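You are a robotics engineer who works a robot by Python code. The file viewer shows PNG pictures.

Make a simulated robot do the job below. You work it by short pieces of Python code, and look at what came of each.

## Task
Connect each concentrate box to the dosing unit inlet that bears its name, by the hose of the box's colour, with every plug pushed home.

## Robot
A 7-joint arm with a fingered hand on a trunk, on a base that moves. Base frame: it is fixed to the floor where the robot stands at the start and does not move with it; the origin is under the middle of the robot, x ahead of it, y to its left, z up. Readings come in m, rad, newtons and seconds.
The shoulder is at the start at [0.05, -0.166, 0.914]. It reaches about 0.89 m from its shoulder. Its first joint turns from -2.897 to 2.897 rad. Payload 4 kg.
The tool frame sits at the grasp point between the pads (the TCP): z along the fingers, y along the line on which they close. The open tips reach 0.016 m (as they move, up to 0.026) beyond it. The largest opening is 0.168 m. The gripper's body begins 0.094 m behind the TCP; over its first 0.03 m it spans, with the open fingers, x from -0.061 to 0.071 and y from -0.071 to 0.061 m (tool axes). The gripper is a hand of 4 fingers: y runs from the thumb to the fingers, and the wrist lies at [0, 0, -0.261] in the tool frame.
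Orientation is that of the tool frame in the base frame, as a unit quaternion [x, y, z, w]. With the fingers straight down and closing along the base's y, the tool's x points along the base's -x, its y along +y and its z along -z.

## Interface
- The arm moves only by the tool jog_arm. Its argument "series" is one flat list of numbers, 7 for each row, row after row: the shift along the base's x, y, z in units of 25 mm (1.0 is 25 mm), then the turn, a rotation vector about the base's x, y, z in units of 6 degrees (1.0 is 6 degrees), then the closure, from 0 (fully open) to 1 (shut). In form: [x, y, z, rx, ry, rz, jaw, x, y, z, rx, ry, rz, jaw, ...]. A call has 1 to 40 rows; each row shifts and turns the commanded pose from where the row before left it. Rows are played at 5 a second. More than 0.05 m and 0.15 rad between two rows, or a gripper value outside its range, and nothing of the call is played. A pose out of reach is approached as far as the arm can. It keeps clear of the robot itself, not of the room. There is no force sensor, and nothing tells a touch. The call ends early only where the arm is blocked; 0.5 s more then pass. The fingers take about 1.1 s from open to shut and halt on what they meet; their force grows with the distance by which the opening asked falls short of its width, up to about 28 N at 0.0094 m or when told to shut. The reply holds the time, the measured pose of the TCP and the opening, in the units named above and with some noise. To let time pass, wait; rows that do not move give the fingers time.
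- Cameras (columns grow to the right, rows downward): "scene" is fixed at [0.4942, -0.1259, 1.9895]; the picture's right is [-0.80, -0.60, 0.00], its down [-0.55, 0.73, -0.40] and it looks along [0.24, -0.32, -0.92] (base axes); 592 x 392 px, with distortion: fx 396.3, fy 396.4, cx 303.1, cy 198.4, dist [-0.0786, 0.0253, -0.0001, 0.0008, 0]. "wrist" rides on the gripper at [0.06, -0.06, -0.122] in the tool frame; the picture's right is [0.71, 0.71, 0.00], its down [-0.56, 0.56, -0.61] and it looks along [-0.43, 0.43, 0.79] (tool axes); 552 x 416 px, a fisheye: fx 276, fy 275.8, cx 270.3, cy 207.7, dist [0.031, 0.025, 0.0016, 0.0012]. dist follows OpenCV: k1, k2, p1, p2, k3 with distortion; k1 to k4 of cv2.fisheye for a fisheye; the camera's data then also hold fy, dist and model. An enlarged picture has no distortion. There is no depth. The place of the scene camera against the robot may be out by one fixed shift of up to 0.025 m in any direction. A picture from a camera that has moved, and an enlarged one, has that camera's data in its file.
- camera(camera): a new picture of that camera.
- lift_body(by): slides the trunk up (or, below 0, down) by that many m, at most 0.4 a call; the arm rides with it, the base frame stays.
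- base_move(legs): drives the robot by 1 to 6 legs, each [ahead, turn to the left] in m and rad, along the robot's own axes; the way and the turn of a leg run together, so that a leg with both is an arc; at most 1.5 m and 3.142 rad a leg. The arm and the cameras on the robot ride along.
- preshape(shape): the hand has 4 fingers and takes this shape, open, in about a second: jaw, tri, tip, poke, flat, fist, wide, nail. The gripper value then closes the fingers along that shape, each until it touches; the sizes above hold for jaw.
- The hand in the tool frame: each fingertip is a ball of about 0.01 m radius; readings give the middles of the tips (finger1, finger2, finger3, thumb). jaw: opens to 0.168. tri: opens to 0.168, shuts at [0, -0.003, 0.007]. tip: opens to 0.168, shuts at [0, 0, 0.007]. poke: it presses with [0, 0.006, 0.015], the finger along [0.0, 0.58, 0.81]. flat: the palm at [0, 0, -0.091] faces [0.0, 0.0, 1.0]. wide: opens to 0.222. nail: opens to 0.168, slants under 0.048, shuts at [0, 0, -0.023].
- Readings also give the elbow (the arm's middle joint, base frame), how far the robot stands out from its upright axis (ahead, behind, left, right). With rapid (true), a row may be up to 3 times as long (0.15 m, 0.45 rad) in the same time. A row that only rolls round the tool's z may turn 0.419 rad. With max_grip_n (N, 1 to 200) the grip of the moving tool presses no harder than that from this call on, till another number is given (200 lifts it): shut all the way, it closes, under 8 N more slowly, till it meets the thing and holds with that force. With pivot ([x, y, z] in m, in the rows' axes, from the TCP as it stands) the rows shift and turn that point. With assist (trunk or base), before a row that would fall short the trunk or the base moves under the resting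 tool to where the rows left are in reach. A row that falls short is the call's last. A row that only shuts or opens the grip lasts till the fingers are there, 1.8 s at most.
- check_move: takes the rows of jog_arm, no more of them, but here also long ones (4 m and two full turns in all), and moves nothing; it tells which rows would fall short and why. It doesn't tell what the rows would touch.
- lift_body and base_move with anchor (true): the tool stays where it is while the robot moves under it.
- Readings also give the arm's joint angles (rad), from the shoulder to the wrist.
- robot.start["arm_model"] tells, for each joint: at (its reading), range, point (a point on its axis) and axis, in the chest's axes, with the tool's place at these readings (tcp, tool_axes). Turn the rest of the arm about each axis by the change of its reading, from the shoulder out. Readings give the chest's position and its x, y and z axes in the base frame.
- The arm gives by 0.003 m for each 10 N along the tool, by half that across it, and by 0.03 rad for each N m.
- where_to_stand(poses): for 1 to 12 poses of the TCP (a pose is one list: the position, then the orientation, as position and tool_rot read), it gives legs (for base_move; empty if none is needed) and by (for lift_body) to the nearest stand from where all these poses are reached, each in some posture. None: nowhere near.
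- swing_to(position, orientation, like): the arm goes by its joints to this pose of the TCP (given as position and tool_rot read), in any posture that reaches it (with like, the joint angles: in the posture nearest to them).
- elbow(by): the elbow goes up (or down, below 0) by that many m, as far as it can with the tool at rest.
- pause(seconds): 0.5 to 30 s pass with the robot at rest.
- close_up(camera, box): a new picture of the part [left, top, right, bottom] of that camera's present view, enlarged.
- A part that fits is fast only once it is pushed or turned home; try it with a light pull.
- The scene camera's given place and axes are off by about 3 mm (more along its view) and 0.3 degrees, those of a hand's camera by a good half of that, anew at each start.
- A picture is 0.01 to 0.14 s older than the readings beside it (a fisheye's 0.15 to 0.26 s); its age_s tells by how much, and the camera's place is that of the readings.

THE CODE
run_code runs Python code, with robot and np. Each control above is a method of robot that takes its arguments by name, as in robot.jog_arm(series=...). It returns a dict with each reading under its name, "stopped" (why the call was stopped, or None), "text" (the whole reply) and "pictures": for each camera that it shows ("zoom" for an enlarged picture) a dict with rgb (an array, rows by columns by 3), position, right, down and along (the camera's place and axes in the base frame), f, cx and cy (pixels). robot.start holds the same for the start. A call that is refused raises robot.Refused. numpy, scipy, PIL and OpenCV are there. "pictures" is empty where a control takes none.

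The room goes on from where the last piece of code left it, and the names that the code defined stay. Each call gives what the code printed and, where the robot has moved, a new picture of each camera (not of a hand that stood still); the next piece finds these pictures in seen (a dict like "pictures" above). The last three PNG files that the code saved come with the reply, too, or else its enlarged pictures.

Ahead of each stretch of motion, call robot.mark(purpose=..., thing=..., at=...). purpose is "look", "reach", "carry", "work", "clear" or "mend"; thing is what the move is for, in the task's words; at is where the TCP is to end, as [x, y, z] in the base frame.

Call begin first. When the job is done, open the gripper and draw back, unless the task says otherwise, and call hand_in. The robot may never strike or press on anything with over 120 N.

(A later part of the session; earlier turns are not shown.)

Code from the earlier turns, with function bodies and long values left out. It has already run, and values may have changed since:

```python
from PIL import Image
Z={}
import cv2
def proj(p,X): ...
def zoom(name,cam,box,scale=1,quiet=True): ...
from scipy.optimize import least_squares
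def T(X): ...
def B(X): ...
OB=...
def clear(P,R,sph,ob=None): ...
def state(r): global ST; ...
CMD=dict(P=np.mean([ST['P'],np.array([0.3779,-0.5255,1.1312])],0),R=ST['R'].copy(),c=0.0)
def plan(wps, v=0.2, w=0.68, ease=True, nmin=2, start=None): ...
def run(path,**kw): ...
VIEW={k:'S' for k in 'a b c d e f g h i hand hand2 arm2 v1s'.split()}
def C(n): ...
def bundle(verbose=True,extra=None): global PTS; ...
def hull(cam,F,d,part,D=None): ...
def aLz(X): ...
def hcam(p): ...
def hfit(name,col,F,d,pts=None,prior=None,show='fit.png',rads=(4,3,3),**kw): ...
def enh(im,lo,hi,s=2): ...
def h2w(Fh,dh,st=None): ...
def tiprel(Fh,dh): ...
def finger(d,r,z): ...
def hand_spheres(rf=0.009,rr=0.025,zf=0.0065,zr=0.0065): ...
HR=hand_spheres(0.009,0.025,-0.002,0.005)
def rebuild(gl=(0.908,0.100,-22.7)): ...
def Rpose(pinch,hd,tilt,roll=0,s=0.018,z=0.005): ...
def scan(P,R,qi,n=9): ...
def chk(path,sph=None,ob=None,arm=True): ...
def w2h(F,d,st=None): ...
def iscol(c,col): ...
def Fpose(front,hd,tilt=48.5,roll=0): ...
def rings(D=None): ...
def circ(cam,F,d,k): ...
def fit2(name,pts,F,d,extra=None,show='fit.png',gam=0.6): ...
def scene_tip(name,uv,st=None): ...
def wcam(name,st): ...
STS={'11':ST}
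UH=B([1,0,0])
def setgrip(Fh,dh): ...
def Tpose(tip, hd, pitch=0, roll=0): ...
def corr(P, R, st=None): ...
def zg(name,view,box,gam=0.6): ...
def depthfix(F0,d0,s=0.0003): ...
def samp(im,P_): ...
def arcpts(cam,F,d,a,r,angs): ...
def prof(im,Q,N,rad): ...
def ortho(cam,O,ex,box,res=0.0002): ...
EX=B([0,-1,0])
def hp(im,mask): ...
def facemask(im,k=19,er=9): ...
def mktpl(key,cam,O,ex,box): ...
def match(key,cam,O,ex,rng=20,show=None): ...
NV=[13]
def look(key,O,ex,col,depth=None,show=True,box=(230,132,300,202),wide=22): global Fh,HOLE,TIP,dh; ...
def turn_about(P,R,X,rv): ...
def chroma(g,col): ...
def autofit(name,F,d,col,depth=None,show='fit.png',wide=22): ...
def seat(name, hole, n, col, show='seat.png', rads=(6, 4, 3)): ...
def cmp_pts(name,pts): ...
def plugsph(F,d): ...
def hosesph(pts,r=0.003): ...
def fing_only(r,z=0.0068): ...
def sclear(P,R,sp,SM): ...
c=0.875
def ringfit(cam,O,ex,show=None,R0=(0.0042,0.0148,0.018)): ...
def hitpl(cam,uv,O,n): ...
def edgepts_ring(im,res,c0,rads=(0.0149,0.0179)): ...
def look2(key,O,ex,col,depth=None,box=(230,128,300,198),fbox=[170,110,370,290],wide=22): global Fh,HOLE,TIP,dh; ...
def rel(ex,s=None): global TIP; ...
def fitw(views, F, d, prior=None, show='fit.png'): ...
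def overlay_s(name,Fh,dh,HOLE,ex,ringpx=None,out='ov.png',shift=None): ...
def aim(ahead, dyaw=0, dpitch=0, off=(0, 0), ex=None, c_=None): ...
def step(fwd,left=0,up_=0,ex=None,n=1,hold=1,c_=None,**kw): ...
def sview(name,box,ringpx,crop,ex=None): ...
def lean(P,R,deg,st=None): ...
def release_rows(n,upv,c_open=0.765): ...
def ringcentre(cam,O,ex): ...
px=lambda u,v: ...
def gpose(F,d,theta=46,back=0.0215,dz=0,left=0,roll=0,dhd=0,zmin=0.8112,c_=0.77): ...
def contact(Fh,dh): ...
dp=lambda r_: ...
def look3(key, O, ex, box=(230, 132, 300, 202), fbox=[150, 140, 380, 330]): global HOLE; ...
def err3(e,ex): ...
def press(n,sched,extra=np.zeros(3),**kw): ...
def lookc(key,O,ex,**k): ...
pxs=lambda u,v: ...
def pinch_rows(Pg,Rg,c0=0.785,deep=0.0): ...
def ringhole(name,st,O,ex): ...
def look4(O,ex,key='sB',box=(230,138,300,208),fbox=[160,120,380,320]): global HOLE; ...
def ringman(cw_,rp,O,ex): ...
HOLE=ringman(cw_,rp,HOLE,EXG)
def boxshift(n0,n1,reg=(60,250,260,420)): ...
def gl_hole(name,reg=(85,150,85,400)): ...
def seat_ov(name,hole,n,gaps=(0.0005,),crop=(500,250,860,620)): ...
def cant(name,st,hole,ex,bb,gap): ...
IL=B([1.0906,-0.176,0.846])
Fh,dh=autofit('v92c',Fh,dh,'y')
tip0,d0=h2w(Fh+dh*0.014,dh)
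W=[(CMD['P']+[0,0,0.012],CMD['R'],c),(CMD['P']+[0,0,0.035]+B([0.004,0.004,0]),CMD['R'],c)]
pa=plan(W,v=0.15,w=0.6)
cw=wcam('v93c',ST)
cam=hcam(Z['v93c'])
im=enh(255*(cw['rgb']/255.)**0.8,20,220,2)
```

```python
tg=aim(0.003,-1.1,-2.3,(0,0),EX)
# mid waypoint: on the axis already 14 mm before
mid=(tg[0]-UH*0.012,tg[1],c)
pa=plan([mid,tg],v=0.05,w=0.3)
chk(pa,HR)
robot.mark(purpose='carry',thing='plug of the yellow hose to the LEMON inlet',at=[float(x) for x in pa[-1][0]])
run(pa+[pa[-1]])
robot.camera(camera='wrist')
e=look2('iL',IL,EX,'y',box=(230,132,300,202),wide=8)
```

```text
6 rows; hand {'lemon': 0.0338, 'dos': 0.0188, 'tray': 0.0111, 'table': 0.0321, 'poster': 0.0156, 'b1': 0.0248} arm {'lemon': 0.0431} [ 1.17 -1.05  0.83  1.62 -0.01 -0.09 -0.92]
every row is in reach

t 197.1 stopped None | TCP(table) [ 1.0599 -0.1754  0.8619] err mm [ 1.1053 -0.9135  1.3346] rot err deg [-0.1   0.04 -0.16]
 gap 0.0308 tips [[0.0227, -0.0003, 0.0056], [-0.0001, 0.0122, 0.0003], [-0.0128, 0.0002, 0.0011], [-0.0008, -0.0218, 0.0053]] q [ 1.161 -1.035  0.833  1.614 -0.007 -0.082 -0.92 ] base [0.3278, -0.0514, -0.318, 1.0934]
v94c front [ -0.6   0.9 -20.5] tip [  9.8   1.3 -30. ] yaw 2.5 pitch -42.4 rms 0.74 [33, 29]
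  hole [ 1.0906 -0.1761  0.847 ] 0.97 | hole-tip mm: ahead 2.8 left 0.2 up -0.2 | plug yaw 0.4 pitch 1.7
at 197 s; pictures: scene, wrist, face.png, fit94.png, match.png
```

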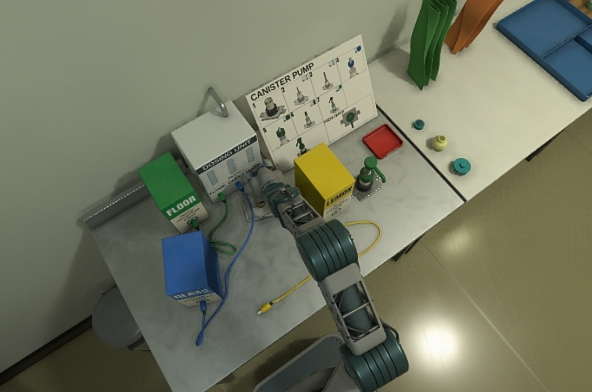

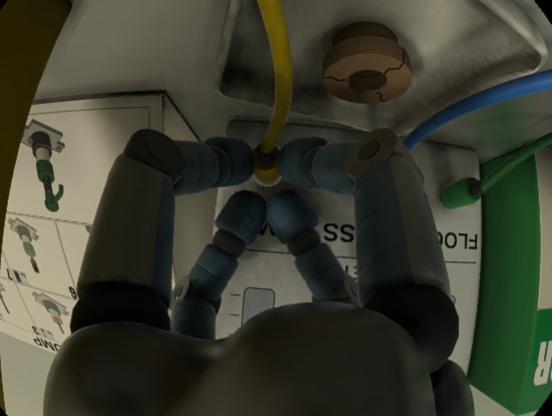

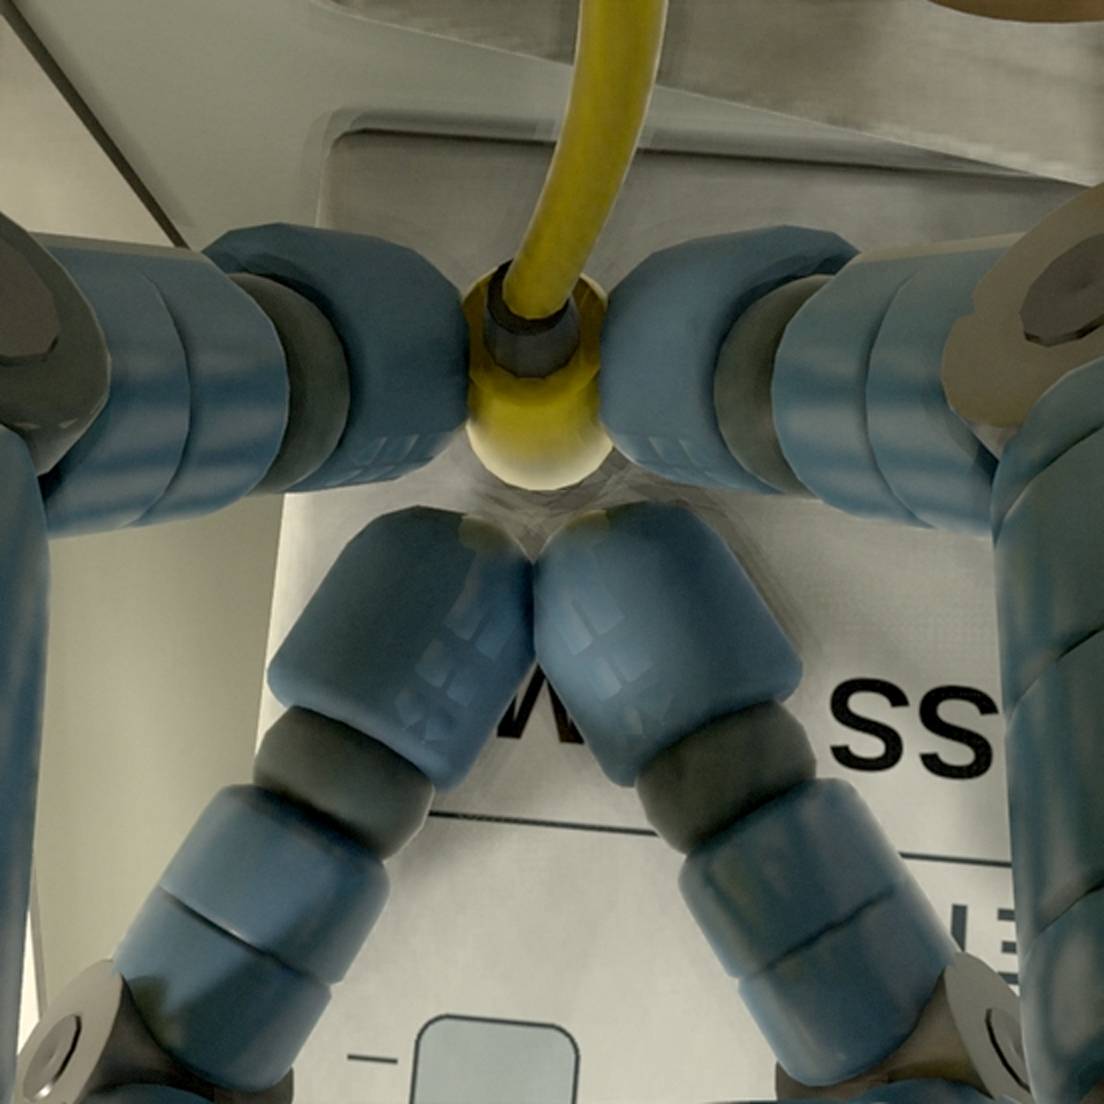

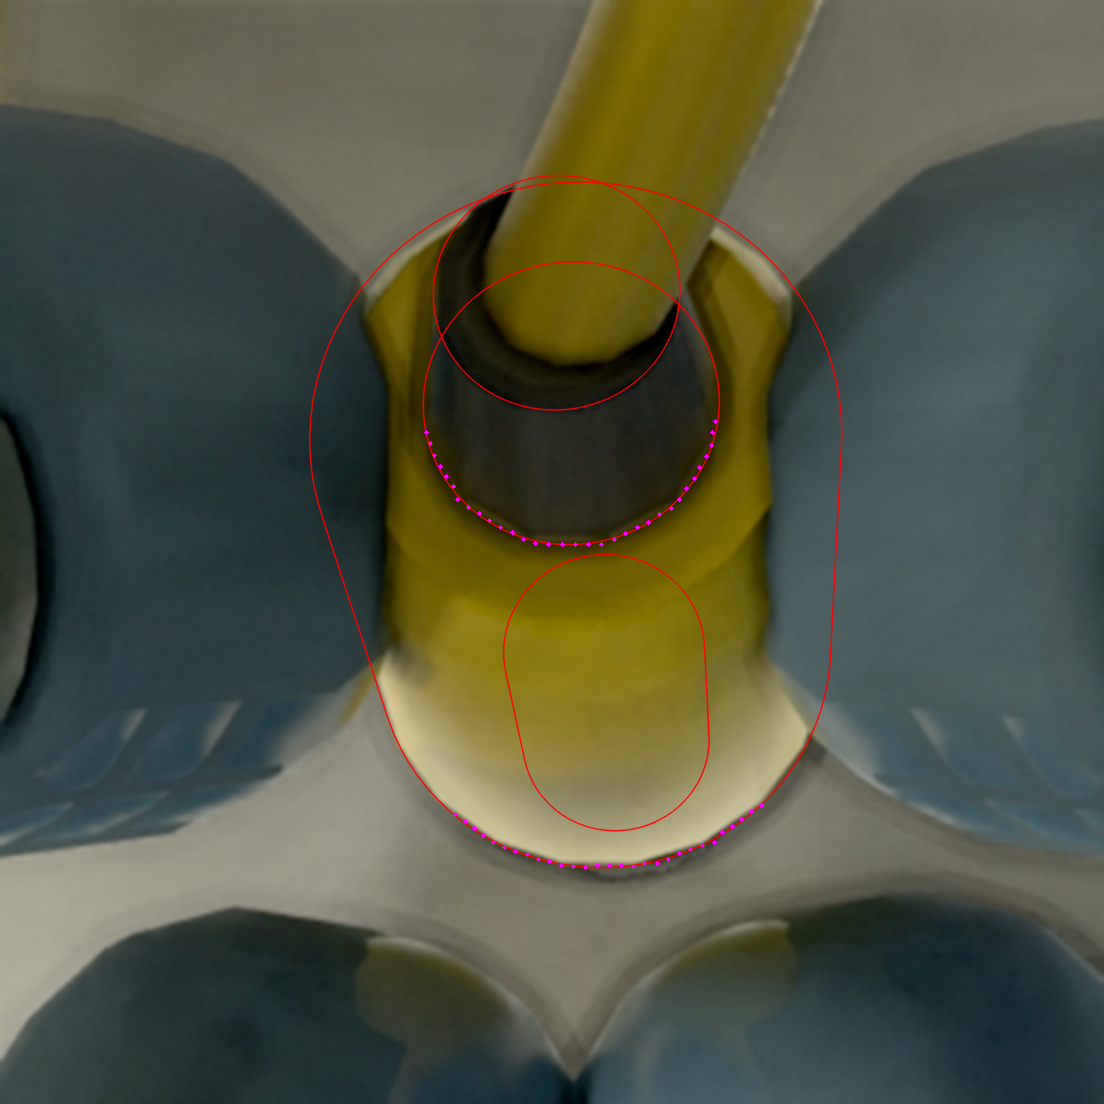

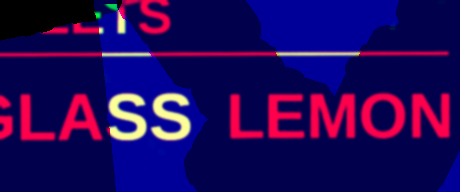

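```python
robot.mark(purpose='work',thing='push the yellow plug into the LEMON inlet',at=[float(x) for x in ST['P']+UH*0.017])
step(7.5,0.2,0.3,EX,n=3)
robot.camera(camera='wrist')
e=look2('iL',IL,EX,'y',box=(230,132,300,202),wide=8)
print('pinch',T(ST['P']+ST['tips']@ST['R'].T)[[0,3]].mean(0))
zoom('s95','scene',[225,270,305,340],1);VIEW['s95']='S'
```

```text
t 199.0 stopped None | TCP(table) [ 1.0648 -0.175   0.8613] err mm [-1.4907 -0.665   0.4346] rot err deg [-0.01  0.24  0.04]
 gap 0.0315 tips [[0.0207, 0.0006, 0.0035], [0.0001, 0.0087, -0.0017], [-0.0097, -0.0002, -0.0012], [-0.0003, -0.0207, 0.0045]] q [ 1.143 -1.018  0.843  1.59  -0.005 -0.063 -0.92 ] base [0.3278, -0.0514, -0.318, 1.0934]
v95c front [ -0.1   0.9 -20.2] tip [ 10.3   1.3 -29.5] yaw 2.5 pitch -41.9 rms 0.68 [33, 29]
  hole [ 1.0906 -0.1758  0.8467] 0.96 | hole-tip mm: ahead -2.2 left -0.2 up -0.5 | plug yaw 0.7 pitch 2.1
pinch [ 1.0573 -0.1758  0.8485]
at 199 s; pictures: scene, wrist, fit95.png, match.png, s95.png
```

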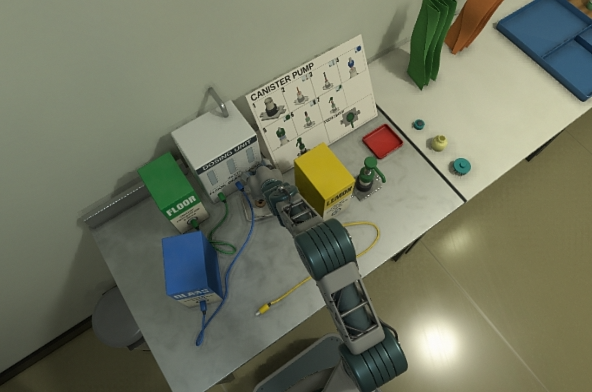

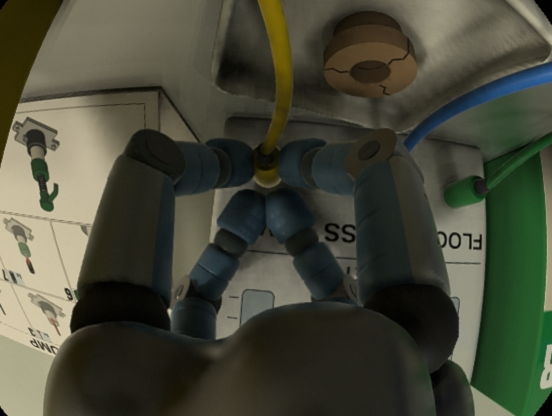

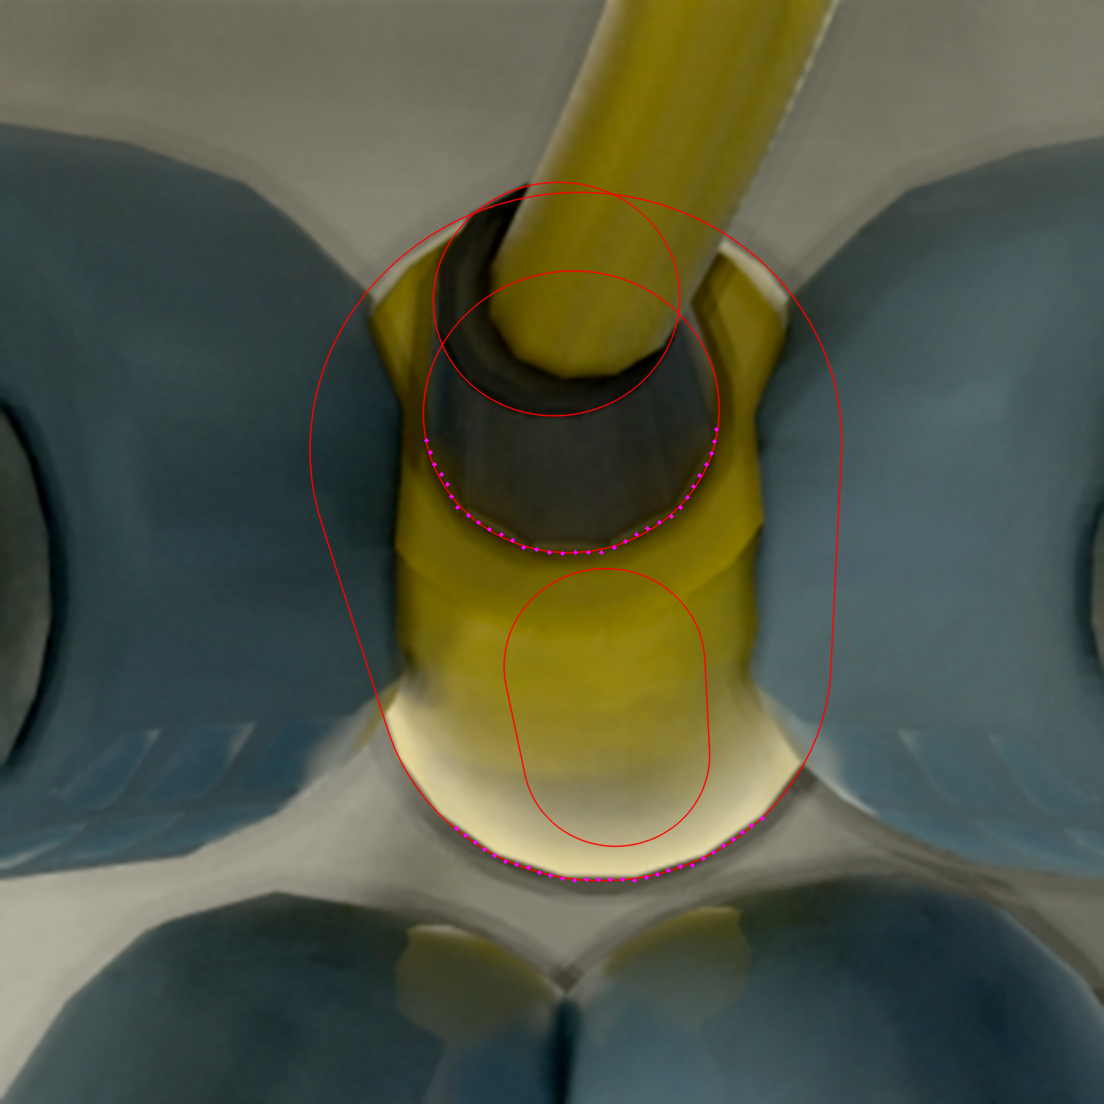

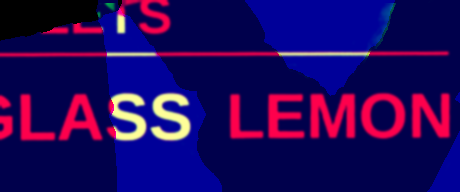

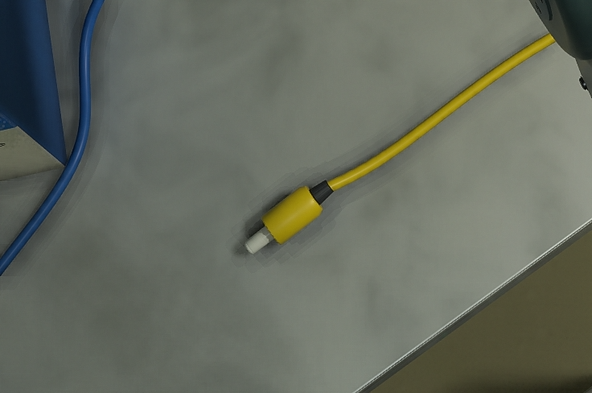

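```python
zoom('s95b','scene',[238,150,298,200],1);VIEW['s95b']='S'
cs=C('s95b');im=enh(255*(cs['rgb']/255.)**0.6,20,200,2)
Image.fromarray(im).save('s95b.png')
im2=im.copy()
for g_,col in((0.014,(255,0,0)),):
    for k in('body','boot','stem'):
        h_,uv=hull(cs,PTS['iL']-UH*g_,UH,k);cv2.polylines(im2,[np.round((uv[h_.vertices]*2+0.5)*16).astype(np.int32)],True,col,1,cv2.LINE_AA,4)
Image.fromarray(im2).save('ov.png')
for k in ['64','65','66','67','68','69','70','94','95']:
    s=STS.get(k)
    if s: print(k,s['t'],T(s['P']).round(4),s['gap'],s['tips'].round(4).tolist())
```

```text
64 147.2 [ 1.0191 -0.1105  0.8691] 0.0306 [[0.0203, -0.0001, 0.0054], [0.0004, 0.0093, 0.0003], [-0.009, -0.0001, 0.001], [0.0, -0.0231, 0.0053]]
65 149.5 [ 1.0606 -0.1112  0.8585] 0.0307 [[0.0203, -0.0001, 0.0054], [0.0004, 0.0093, 0.0003], [-0.0094, 0.0001, 0.0007], [0.0, -0.0231, 0.0053]]
66 150.4 [ 1.0616 -0.1102  0.8589] 0.0307 [[0.0203, -0.0001, 0.0054], [0.0004, 0.0093, 0.0003], [-0.0094, 0.0001, 0.0007], [0.0, -0.0231, 0.0053]]
67 152.0 [ 1.0681 -0.1101  0.8572] 0.0309 [[0.0203, -0.0001, 0.0054], [-0.0008, 0.0088, 0.0003], [-0.0094, 0.0001, 0.0007], [0.0005, -0.0219, 0.0057]]
68 153.8 [ 1.0714 -0.1106  0.8566] 0.0317 [[0.0195, 0.0007, 0.0037], [-0.0008, 0.0088, 0.0003], [-0.0088, 0.0002, -0.0007], [0.0007, -0.0223, 0.0041]]
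69 154.8 [ 1.0753 -0.1103  0.858 ] 0.0315 [[0.0198, 0.0001, 0.0054], [0.0002, 0.0091, -0.0008], [-0.0088, 0.0002, -0.0007], [0.0007, -0.0223, 0.0041]]
70 156.5 [ 1.0739 -0.1094  0.8581] 0.031 [[0.0198, 0.0001, 0.0054], [0.0002, 0.0091, -0.0008], [-0.0088, 0.0002, -0.0007], [0.0007, -0.0223, 0.0041]]
94 197.1 [ 1.0599 -0.1754  0.8619] 0.0308 [[0.0227, -0.0003, 0.0056], [-0.0001, 0.0122, 0.0003], [-0.0128, 0.0002, 0.0011], [-0.0008, -0.0218, 0.0053]]
95 199.0 [ 1.0648 -0.175   0.8613] 0.0315 [[0.0207, 0.0006, 0.0035], [0.0001, 0.0087, -0.0017], [-0.0097, -0.0002, -0.0012], [-0.0003, -0.0207, 0.0045]]
at 199 s; pictures: s95b.png, ov.png
```

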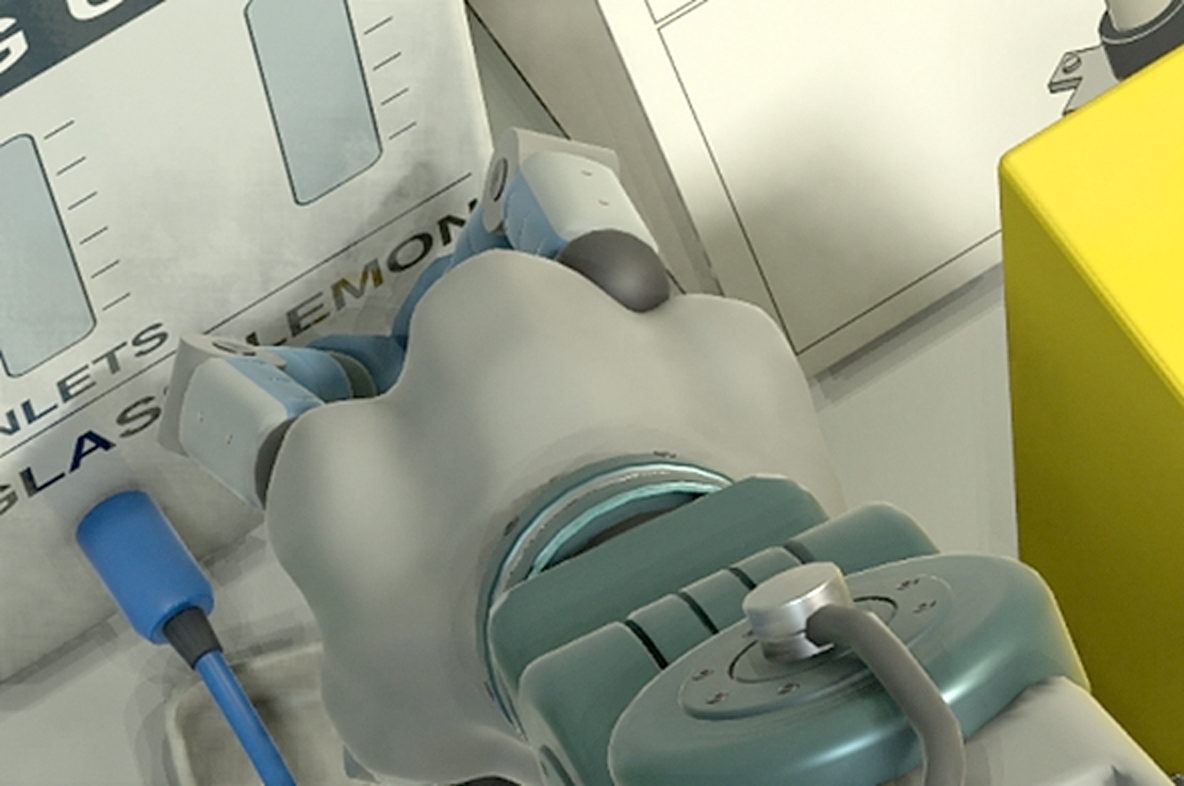

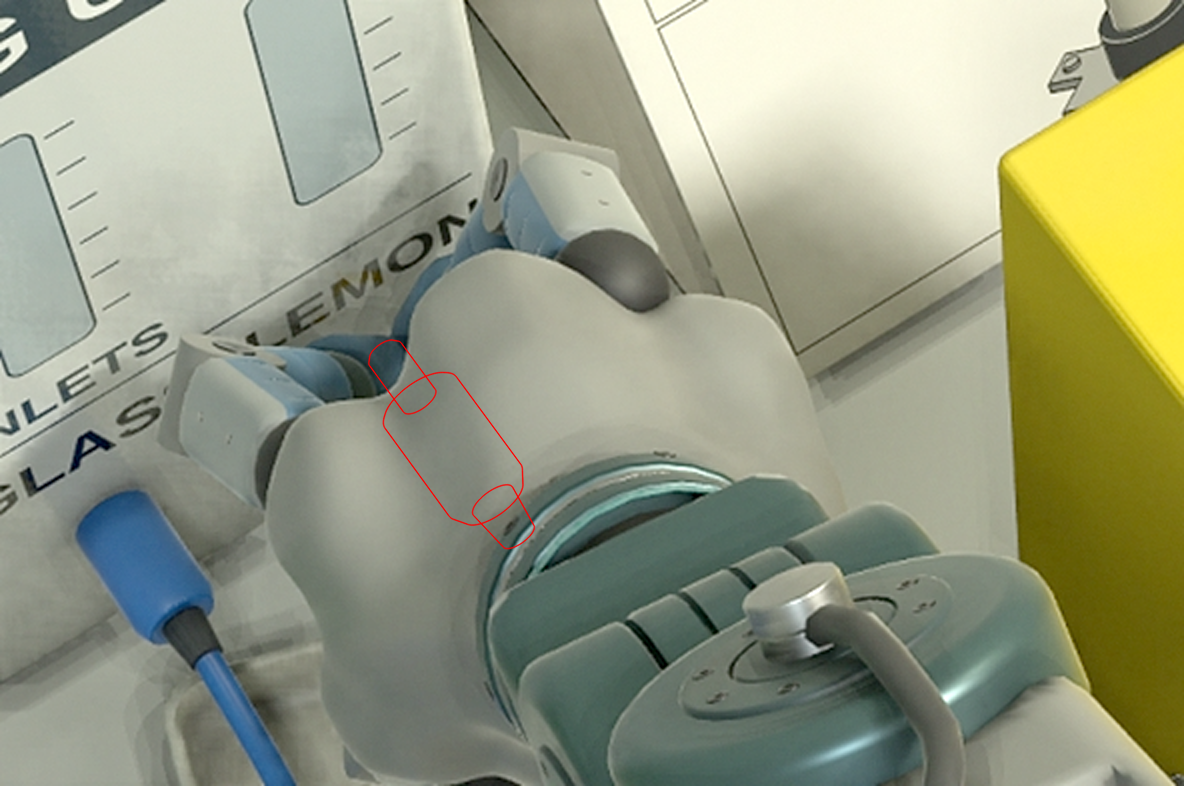

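```python
def big(name,cx,cy,h=130,s=4,g=0.55):
    a=Z[name]['rgb'];a=enh(255*(a/255.)**g,20,200,1)
    x0,y0=int(cx-h),int(cy-h);return cv2.resize(a[y0:y0+2*h,x0:x0+2*h],None,fx=s,fy=s,interpolation=cv2.INTER_CUBIC),(x0,y0)
for nm in('v70c','v69c','v65c','v95c','v94c','v93c'):
    cam=hcam(Z[nm]);print(nm,cam['f'],cam['rgb'].shape)
a,o1=big('v70c',285,225,110,4);b,o2=big('v95c',285,225,110,4);print(o1,o2)
Image.fromarray(np.hstack([a,b])).save('cmp.png')
for k in ['65','66','67','68','69','70','94','95']:
    s=STS[k];print(k,T(s['P']+s['tips']@s['R'].T)[[0,3]].mean(0).round(4),T(wcam('v'+k+'c',s)['position']).round(4))
```

```text
v70c 2059.2 (552, 552, 3)
v69c 2059.2 (552, 552, 3)
v65c 2059.2 (552, 552, 3)
v95c 2059.2 (552, 552, 3)
v94c 2059.2 (552, 552, 3)
v93c 2059.2 (552, 552, 3)
(175, 115) (175, 115)
65 [ 1.0516 -0.1124  0.8449] [ 0.9195 -0.1115  0.9039]
66 [ 1.0526 -0.1114  0.8453] [ 0.9206 -0.1105  0.9043]
67 [ 1.0594 -0.1107  0.8436] [ 0.9271 -0.1104  0.9029]
68 [ 1.0646 -0.1112  0.8429] [ 0.9242 -0.1116  0.8736]
69 [ 1.069  -0.111   0.8435] [ 0.9281 -0.1115  0.8747]
70 [ 1.0687 -0.1102  0.8432] [ 0.9258 -0.1112  0.863 ]
94 [ 1.0526 -0.1766  0.8472] [ 0.9146 -0.167   0.8895]
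95 [ 1.0573 -0.1758  0.8485] [ 0.9196 -0.1671  0.8894]
at 199 s; pictures: cmp.png
```

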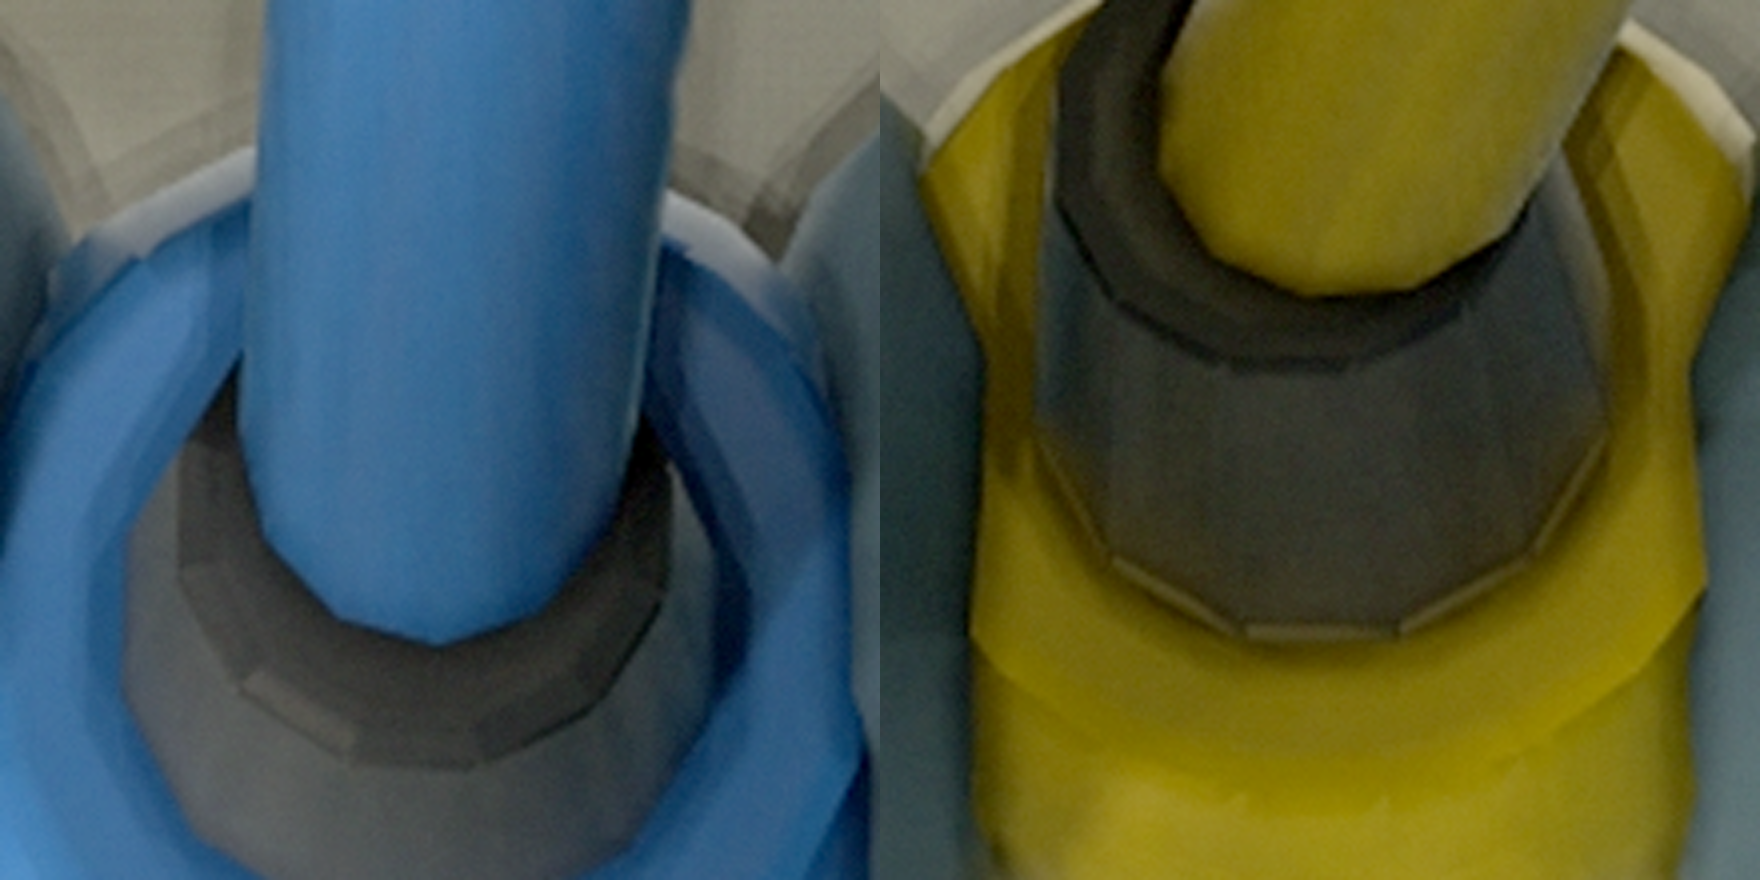

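```python
def rowprof(name,y0,y1,x0,x1):
    a=Z[name]['rgb'].astype(float)[y0:y1,x0:x1].mean(0);return a
np.set_printoptions(linewidth=220)
for nm,y0,y1 in(('v70c',115+150,115+168),('v95c',115+92,115+108)):
    for x0 in((198,214),(346,364)) if nm=='v70c' else ((205,223),(348,366)):
        print(nm,x0);print(rowprof(nm,y0,y1,*x0).T.round(0).astype(int))
ims=[]
for nm,cy in(('v65c',260),('v67c',260),('v69c',270),('v94c',225)):
    a,o=big(nm,285,cy,110,3);ims.append(a)
Image.fromarray(np.vstack([np.hstack(ims[:2]),np.hstack(ims[2:])])).save('cmp.png')
```

```text
v70c (198, 214)
[[12 11 11 11 11 11 13 16 19 24 27 27 28 28 28 28]
 [32 32 31 31 31 31 30 28 27 29 31 31 32 32 32 32]
 [56 55 55 54 54 53 50 43 37 35 36 36 35 35 34 34]]
v70c (346, 364)
[[11 10 10 10  9  9  7  4  2  2  2  2  2  2  2  3  6  9]
 [17 16 17 16 16 15 12  8  6  6  6  6  6  7  7 10 15 20]
 [20 20 20 20 20 19 17 14 12 11 12 12 12 14 16 20 26 33]]
v95c (205, 223)
[[18 18 18 18 19 18 18 16 14 14 14 14 12 11 11 10  9 10]
 [14 14 14 14 15 15 14 14 14 15 16 15 14 13 13 12 11 11]
 [ 1  1  1  1  1  1  2  3  6  9 11 12 11 11 10 10  9  9]]
v95c (348, 366)
[[16 17 17 18 18 18 18 18 18 19 21 23 24 26 27 29 29 30]
 [17 17 17 18 17 17 17 16 15 16 18 19 19 21 22 23 23 24]
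 [12 12 12 12 12 11  9  8  6  5  4  3  2  2  2  3  2  2]]
at 199 s; pictures: cmp.png
```

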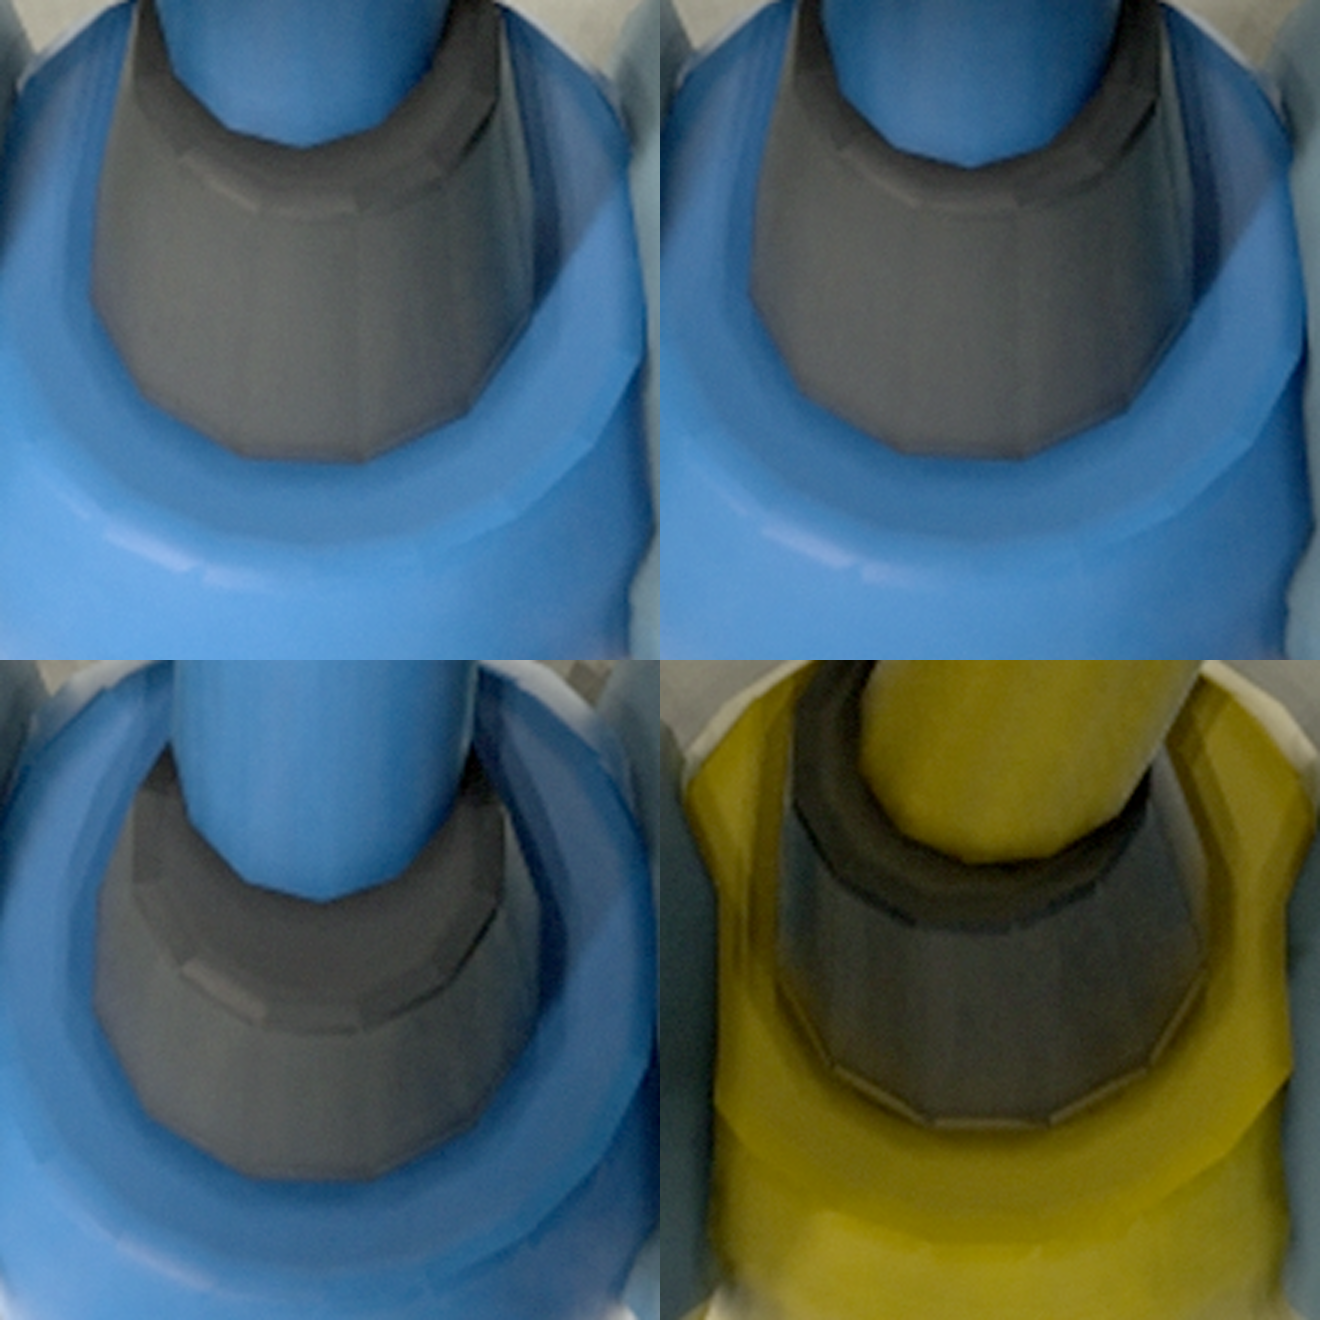

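```python
def bootpos(name,st,V,n,rv=0.00513):
    cw=wcam(name,st);V=np.array(V,float)
    def f(x):
        return np.array([np.linalg.norm(hitpl(cw,q,x,n)-x)-rv for q in V])*1e3
    x0=hitpl(cw,V.mean(0),cw['position']+n*0.135,n)+[0,0,-0.003]
    ex=np.cross(n,[0,0,1.])
    # regular 12-gon: unknown centre and phase, vertices in order
    def g(x):
        O=x[:3];an=x[3]+x[4]*0+np.radians(30)*np.arange(len(V))*SG
        X=O+rv*(np.cos(an)[:,None]*ex+np.sin(an)[:,None]*np.array([0,0,1.]));return np.r_[(proj(cw,X)-V).ravel(),x[4]]
    best=None
    for SG in(1,-1):
        for a0 in(0.26,2.88):
            o=least_squares(g,np.r_[x0,a0,0],x_scale=[1e-3]*3+[0.1,1])
            if best is None or o.cost<best.cost: best=o
    print(name,'boot base',T(best.x[:3]).round(4),'rms',np.sqrt(np.mean(best.fun**2)).round(2));return best.x[:3]
c4=lambda V,o,s,dx=0,dy=0:[((x-dx+0.5)/s-0.5+o[0],(y-dy+0.5)/s-0.5+o[1]) for x,y in V]
by=bootpos('v95c',STS['95'],c4([(1036,435),(1106,562),(1236,640),(1400,640),(1535,563),(1607,438)],(175,115),4,880),UH)
by4=bootpos('v94c',STS['94'],c4([(778,975),(831,1070),(926,1129),(1052,1129),(1152,1072),(1205,977)],(175,115),3,660,660),UH)
bb9=bootpos('v69c',STS['69'],c4([(93,1005),(148,1112),(250,1178),(372,1182),(478,1126),(538,1020)],(175,160),3,0,660),UH)
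bb7=bootpos('v67c',STS['67'],c4([(750,290),(802,392),(903,455),(1026,459),(1128,410),(1190,312)],(175,150),3,660,0),UH)
bb5=bootpos('v65c',STS['65'],c4([(90,295),(143,397),(245,458),(366,463),(468,413),(531,313)],(175,150),3,0,0),UH)
for k in('65','67','69'):
    print(k,T(match('iG',wcam('v'+k+'b',STS[k]),B([1.0906,-0.111,0.846]),EX,rng=14)[0]))
print(T(HOLE))
```

```text
v95c boot base [ 1.056  -0.1764  0.844 ] rms 0.65
v94c boot base [ 1.0512 -0.1769  0.8442] rms 0.82
v69c boot base [ 1.0629 -0.1109  0.8448] rms 0.56
v67c boot base [ 1.0545 -0.1108  0.8443] rms 0.68
v65c boot base [ 1.047  -0.1119  0.8457] rms 0.67
65 [ 1.0906 -0.1117  0.8456]
67 [ 1.0906 -0.1113  0.846 ]
69 [ 1.0906 -0.1109  0.8457]
[ 1.0906 -0.1758  0.8467]
at 199 s; pictures: none, as the robot has not moved
```

```python
cpH_=hcam(Z['v95c'])['position'];r_old=np.linalg.norm(Fh-dh*0.022-cpH_)
Fh,dh=autofit('v95c',Fh,dh,'y',depth=r_old+0.005,show=None,wide=8);setgrip(Fh,dh);rel(EX);contact(Fh,dh)
robot.mark(purpose='work',thing='push the yellow plug home in the LEMON inlet',at=[float(x) for x in ST['P']+UH*0.007])
ext=np.array([0,0,0.0023])-EX*0.0006
press(UH,[(0,1.5),(3,3),(7,4),(10.5,4.5),(10.5,4.5)],ext,max_grip_n=25)
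robot.camera(camera='wrist')
e=lookc('iL',IL,EX)
k=str(NV[0]);a,o=big('v'+k+'c',285,245,110,4);print(k,o);Image.fromarray(a).save('cmp.png')
```

```text
v95c front [  2.7   0.8 -24.3] tip [ 13.2   1.3 -33.4] yaw 2.5 pitch -41.0 rms 0.71 [33, 29]
  hole [ 1.0906 -0.1758  0.8467] None | hole-tip mm: ahead -7.0 left 0.0 up 0.3 | plug yaw 0.8 pitch 2.9
hand frame [  2.7   0.8 -24.3] theta 41.0 yaw 2.5 | at contact: along -26.8 above 0.1 left -0.1 | tips z [0.8476 0.8494]
{'dos': 9, 'tray': 15, 'poster': 16, 'b1': 19}
t 200.5 stopped None | TCP(table) [ 1.0704 -0.1747  0.8618] err mm [-5.3607 -1.0832 -1.9074] rot err deg [-0.15  1.05 -0.27]
 gap 0.0318 tips [[0.0207, 0.0006, 0.0035], [0.0005, 0.0076, -0.0011], [-0.0097, -0.0002, -0.0012], [-0.0003, -0.0207, 0.0045]] q [ 1.161 -1.035  0.864  1.604 -0.014 -0.164 -0.923] base [0.3277, -0.0514, -0.318, 1.0939]
  hole [ 1.0906 -0.1757  0.8461] 0.95 | hole-tip mm: ahead -13.5 left -0.2 up -2.9 | plug yaw 0.9 pitch 6.6
  pinch [ 1.0638 -0.1757  0.8485]
96 (175, 135)
at 201 s; pictures: scene, wrist, match.png, fit.png, cmp.png
```

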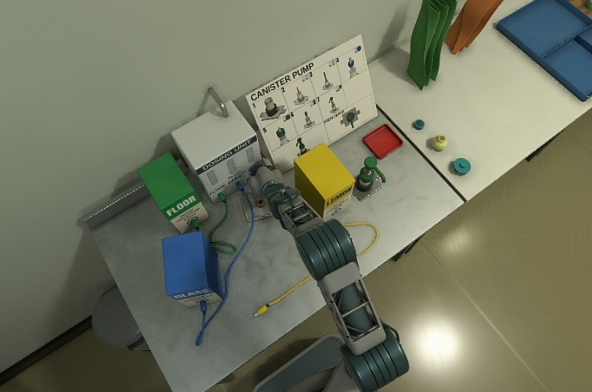

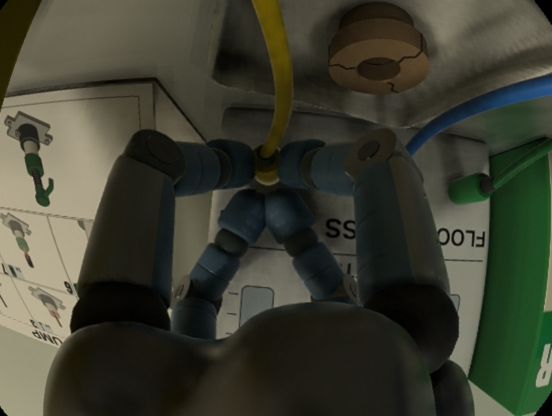

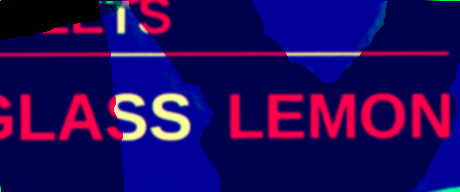

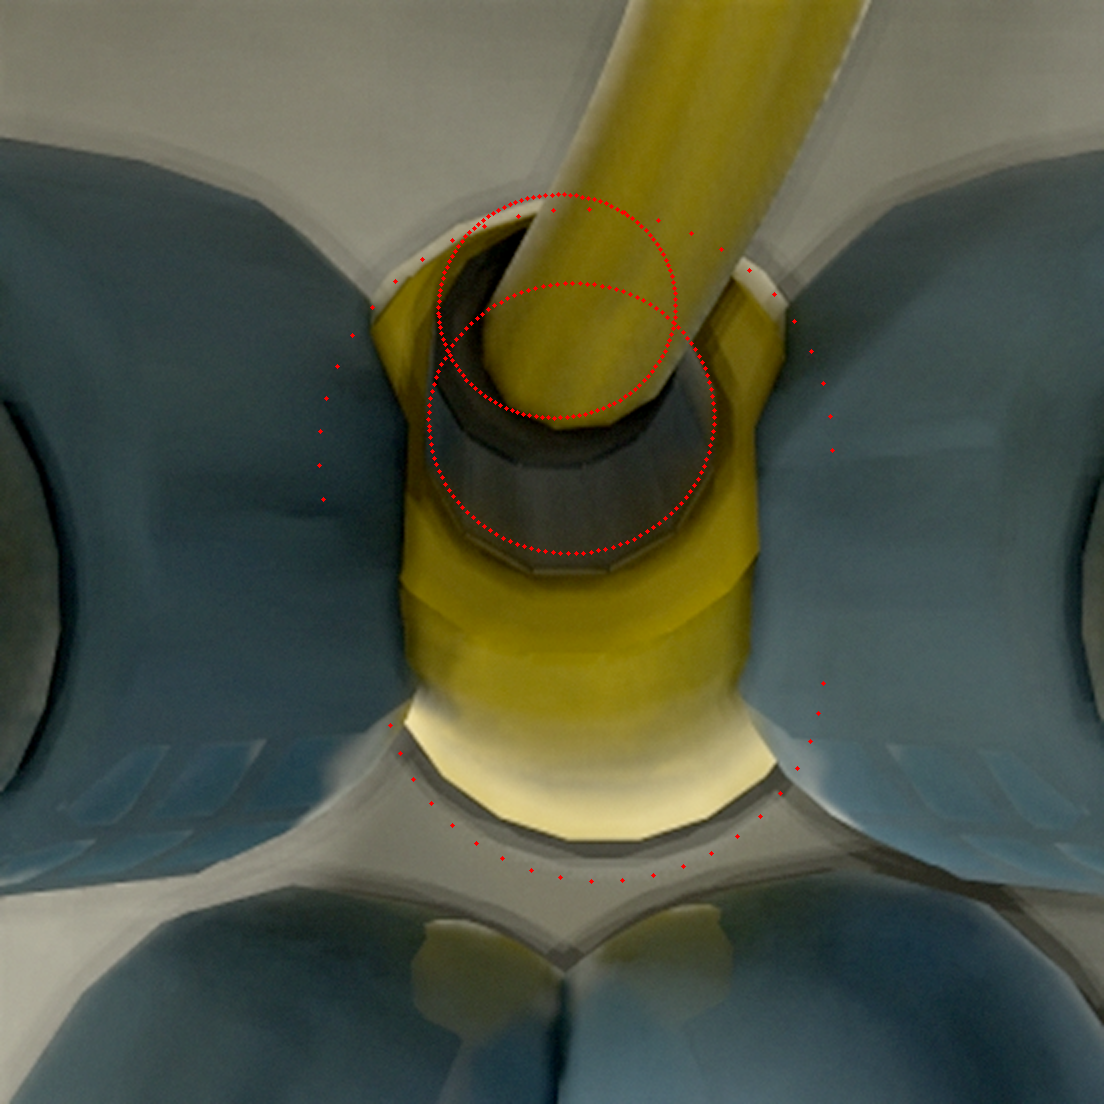

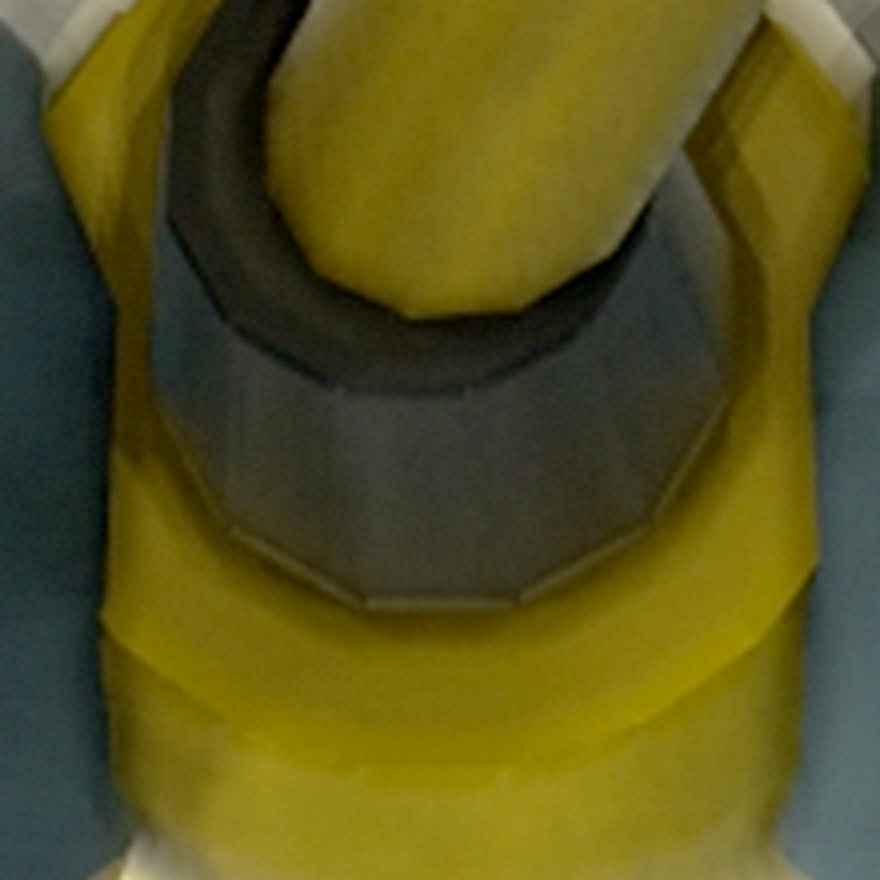

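```python
b96=bootpos('v96c',STS['96'],c4([(152,402),(226,533),(358,611),(523,610),(657,528),(727,400)],(175,135),4),UH)
print('gap mm',(IL-b96)@UH*1e3-28+0.3, 'hole',T(HOLE))
cw=wcam('v96c',ST);im=enh(255*(cw['rgb']/255.)**0.6,20,200,2)
for g_,col in((0.0,(255,0,0)),(0.004,(0,255,255))):
    F0=HOLE-UH*g_+[0,0,-0.0005]
    h_,uv=hull(cw,F0,UH,'body')
    for q in uv[h_.vertices]*2+0.5: cv2.circle(im,tuple(np.round(q).astype(int)),2,col,-1)
Image.fromarray(im).save('fit.png')
```

```text
v96c boot base [ 1.0617 -0.1762  0.8449] rms 0.68
gap mm 1.2144336558505373 hole [ 1.0906 -0.1757  0.8461]
at 201 s; pictures: fit.png
```

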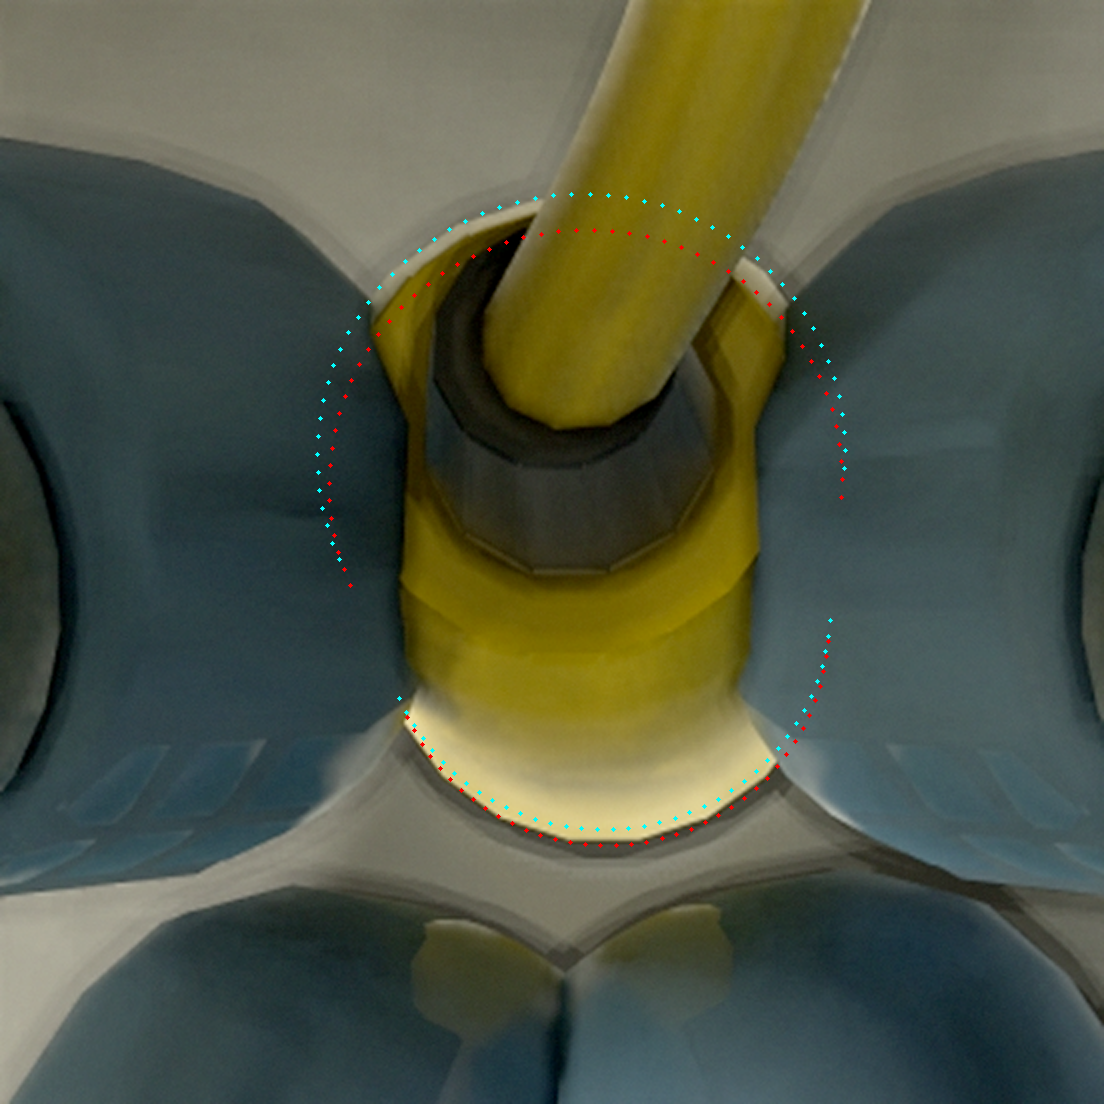

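```python
robot.mark(purpose='work',thing='light pull on the yellow plug in the LEMON inlet',at=[float(x) for x in ST['P']-UH*0.002])
step(-9.8,0,-1.8,EX,n=3)
robot.camera(camera='wrist')
e=lookc('iL',IL,EX)
k=str(NV[0]);a,o=big('v'+k+'c',285,245,110,4);print(k,o);Image.fromarray(a).save('cmp.png')
```

```text
t 201.9 stopped None | TCP(table) [ 1.0689 -0.1746  0.8605] err mm [ 2.9221 -0.9487 -1.4074] rot err deg [-0.29 -0.08  0.02]
 gap 0.0317 tips [[0.0207, 0.0006, 0.0035], [0.0005, 0.0076, -0.0011], [-0.0097, -0.0002, -0.0012], [-0.0003, -0.0207, 0.0045]] q [ 1.218 -1.101  0.887  1.585 -0.009 -0.185 -0.916] base [0.3279, -0.0515, -0.318, 1.0976]
  hole [ 1.0906 -0.176   0.8454] 0.98 | hole-tip mm: ahead -12.2 left -0.8 up -3.1 | plug yaw 1.2 pitch 7.7
  pinch [ 1.0625 -0.1756  0.8471]
97 (175, 135)
at 202 s; pictures: scene, wrist, match.png, fit.png, cmp.png
```

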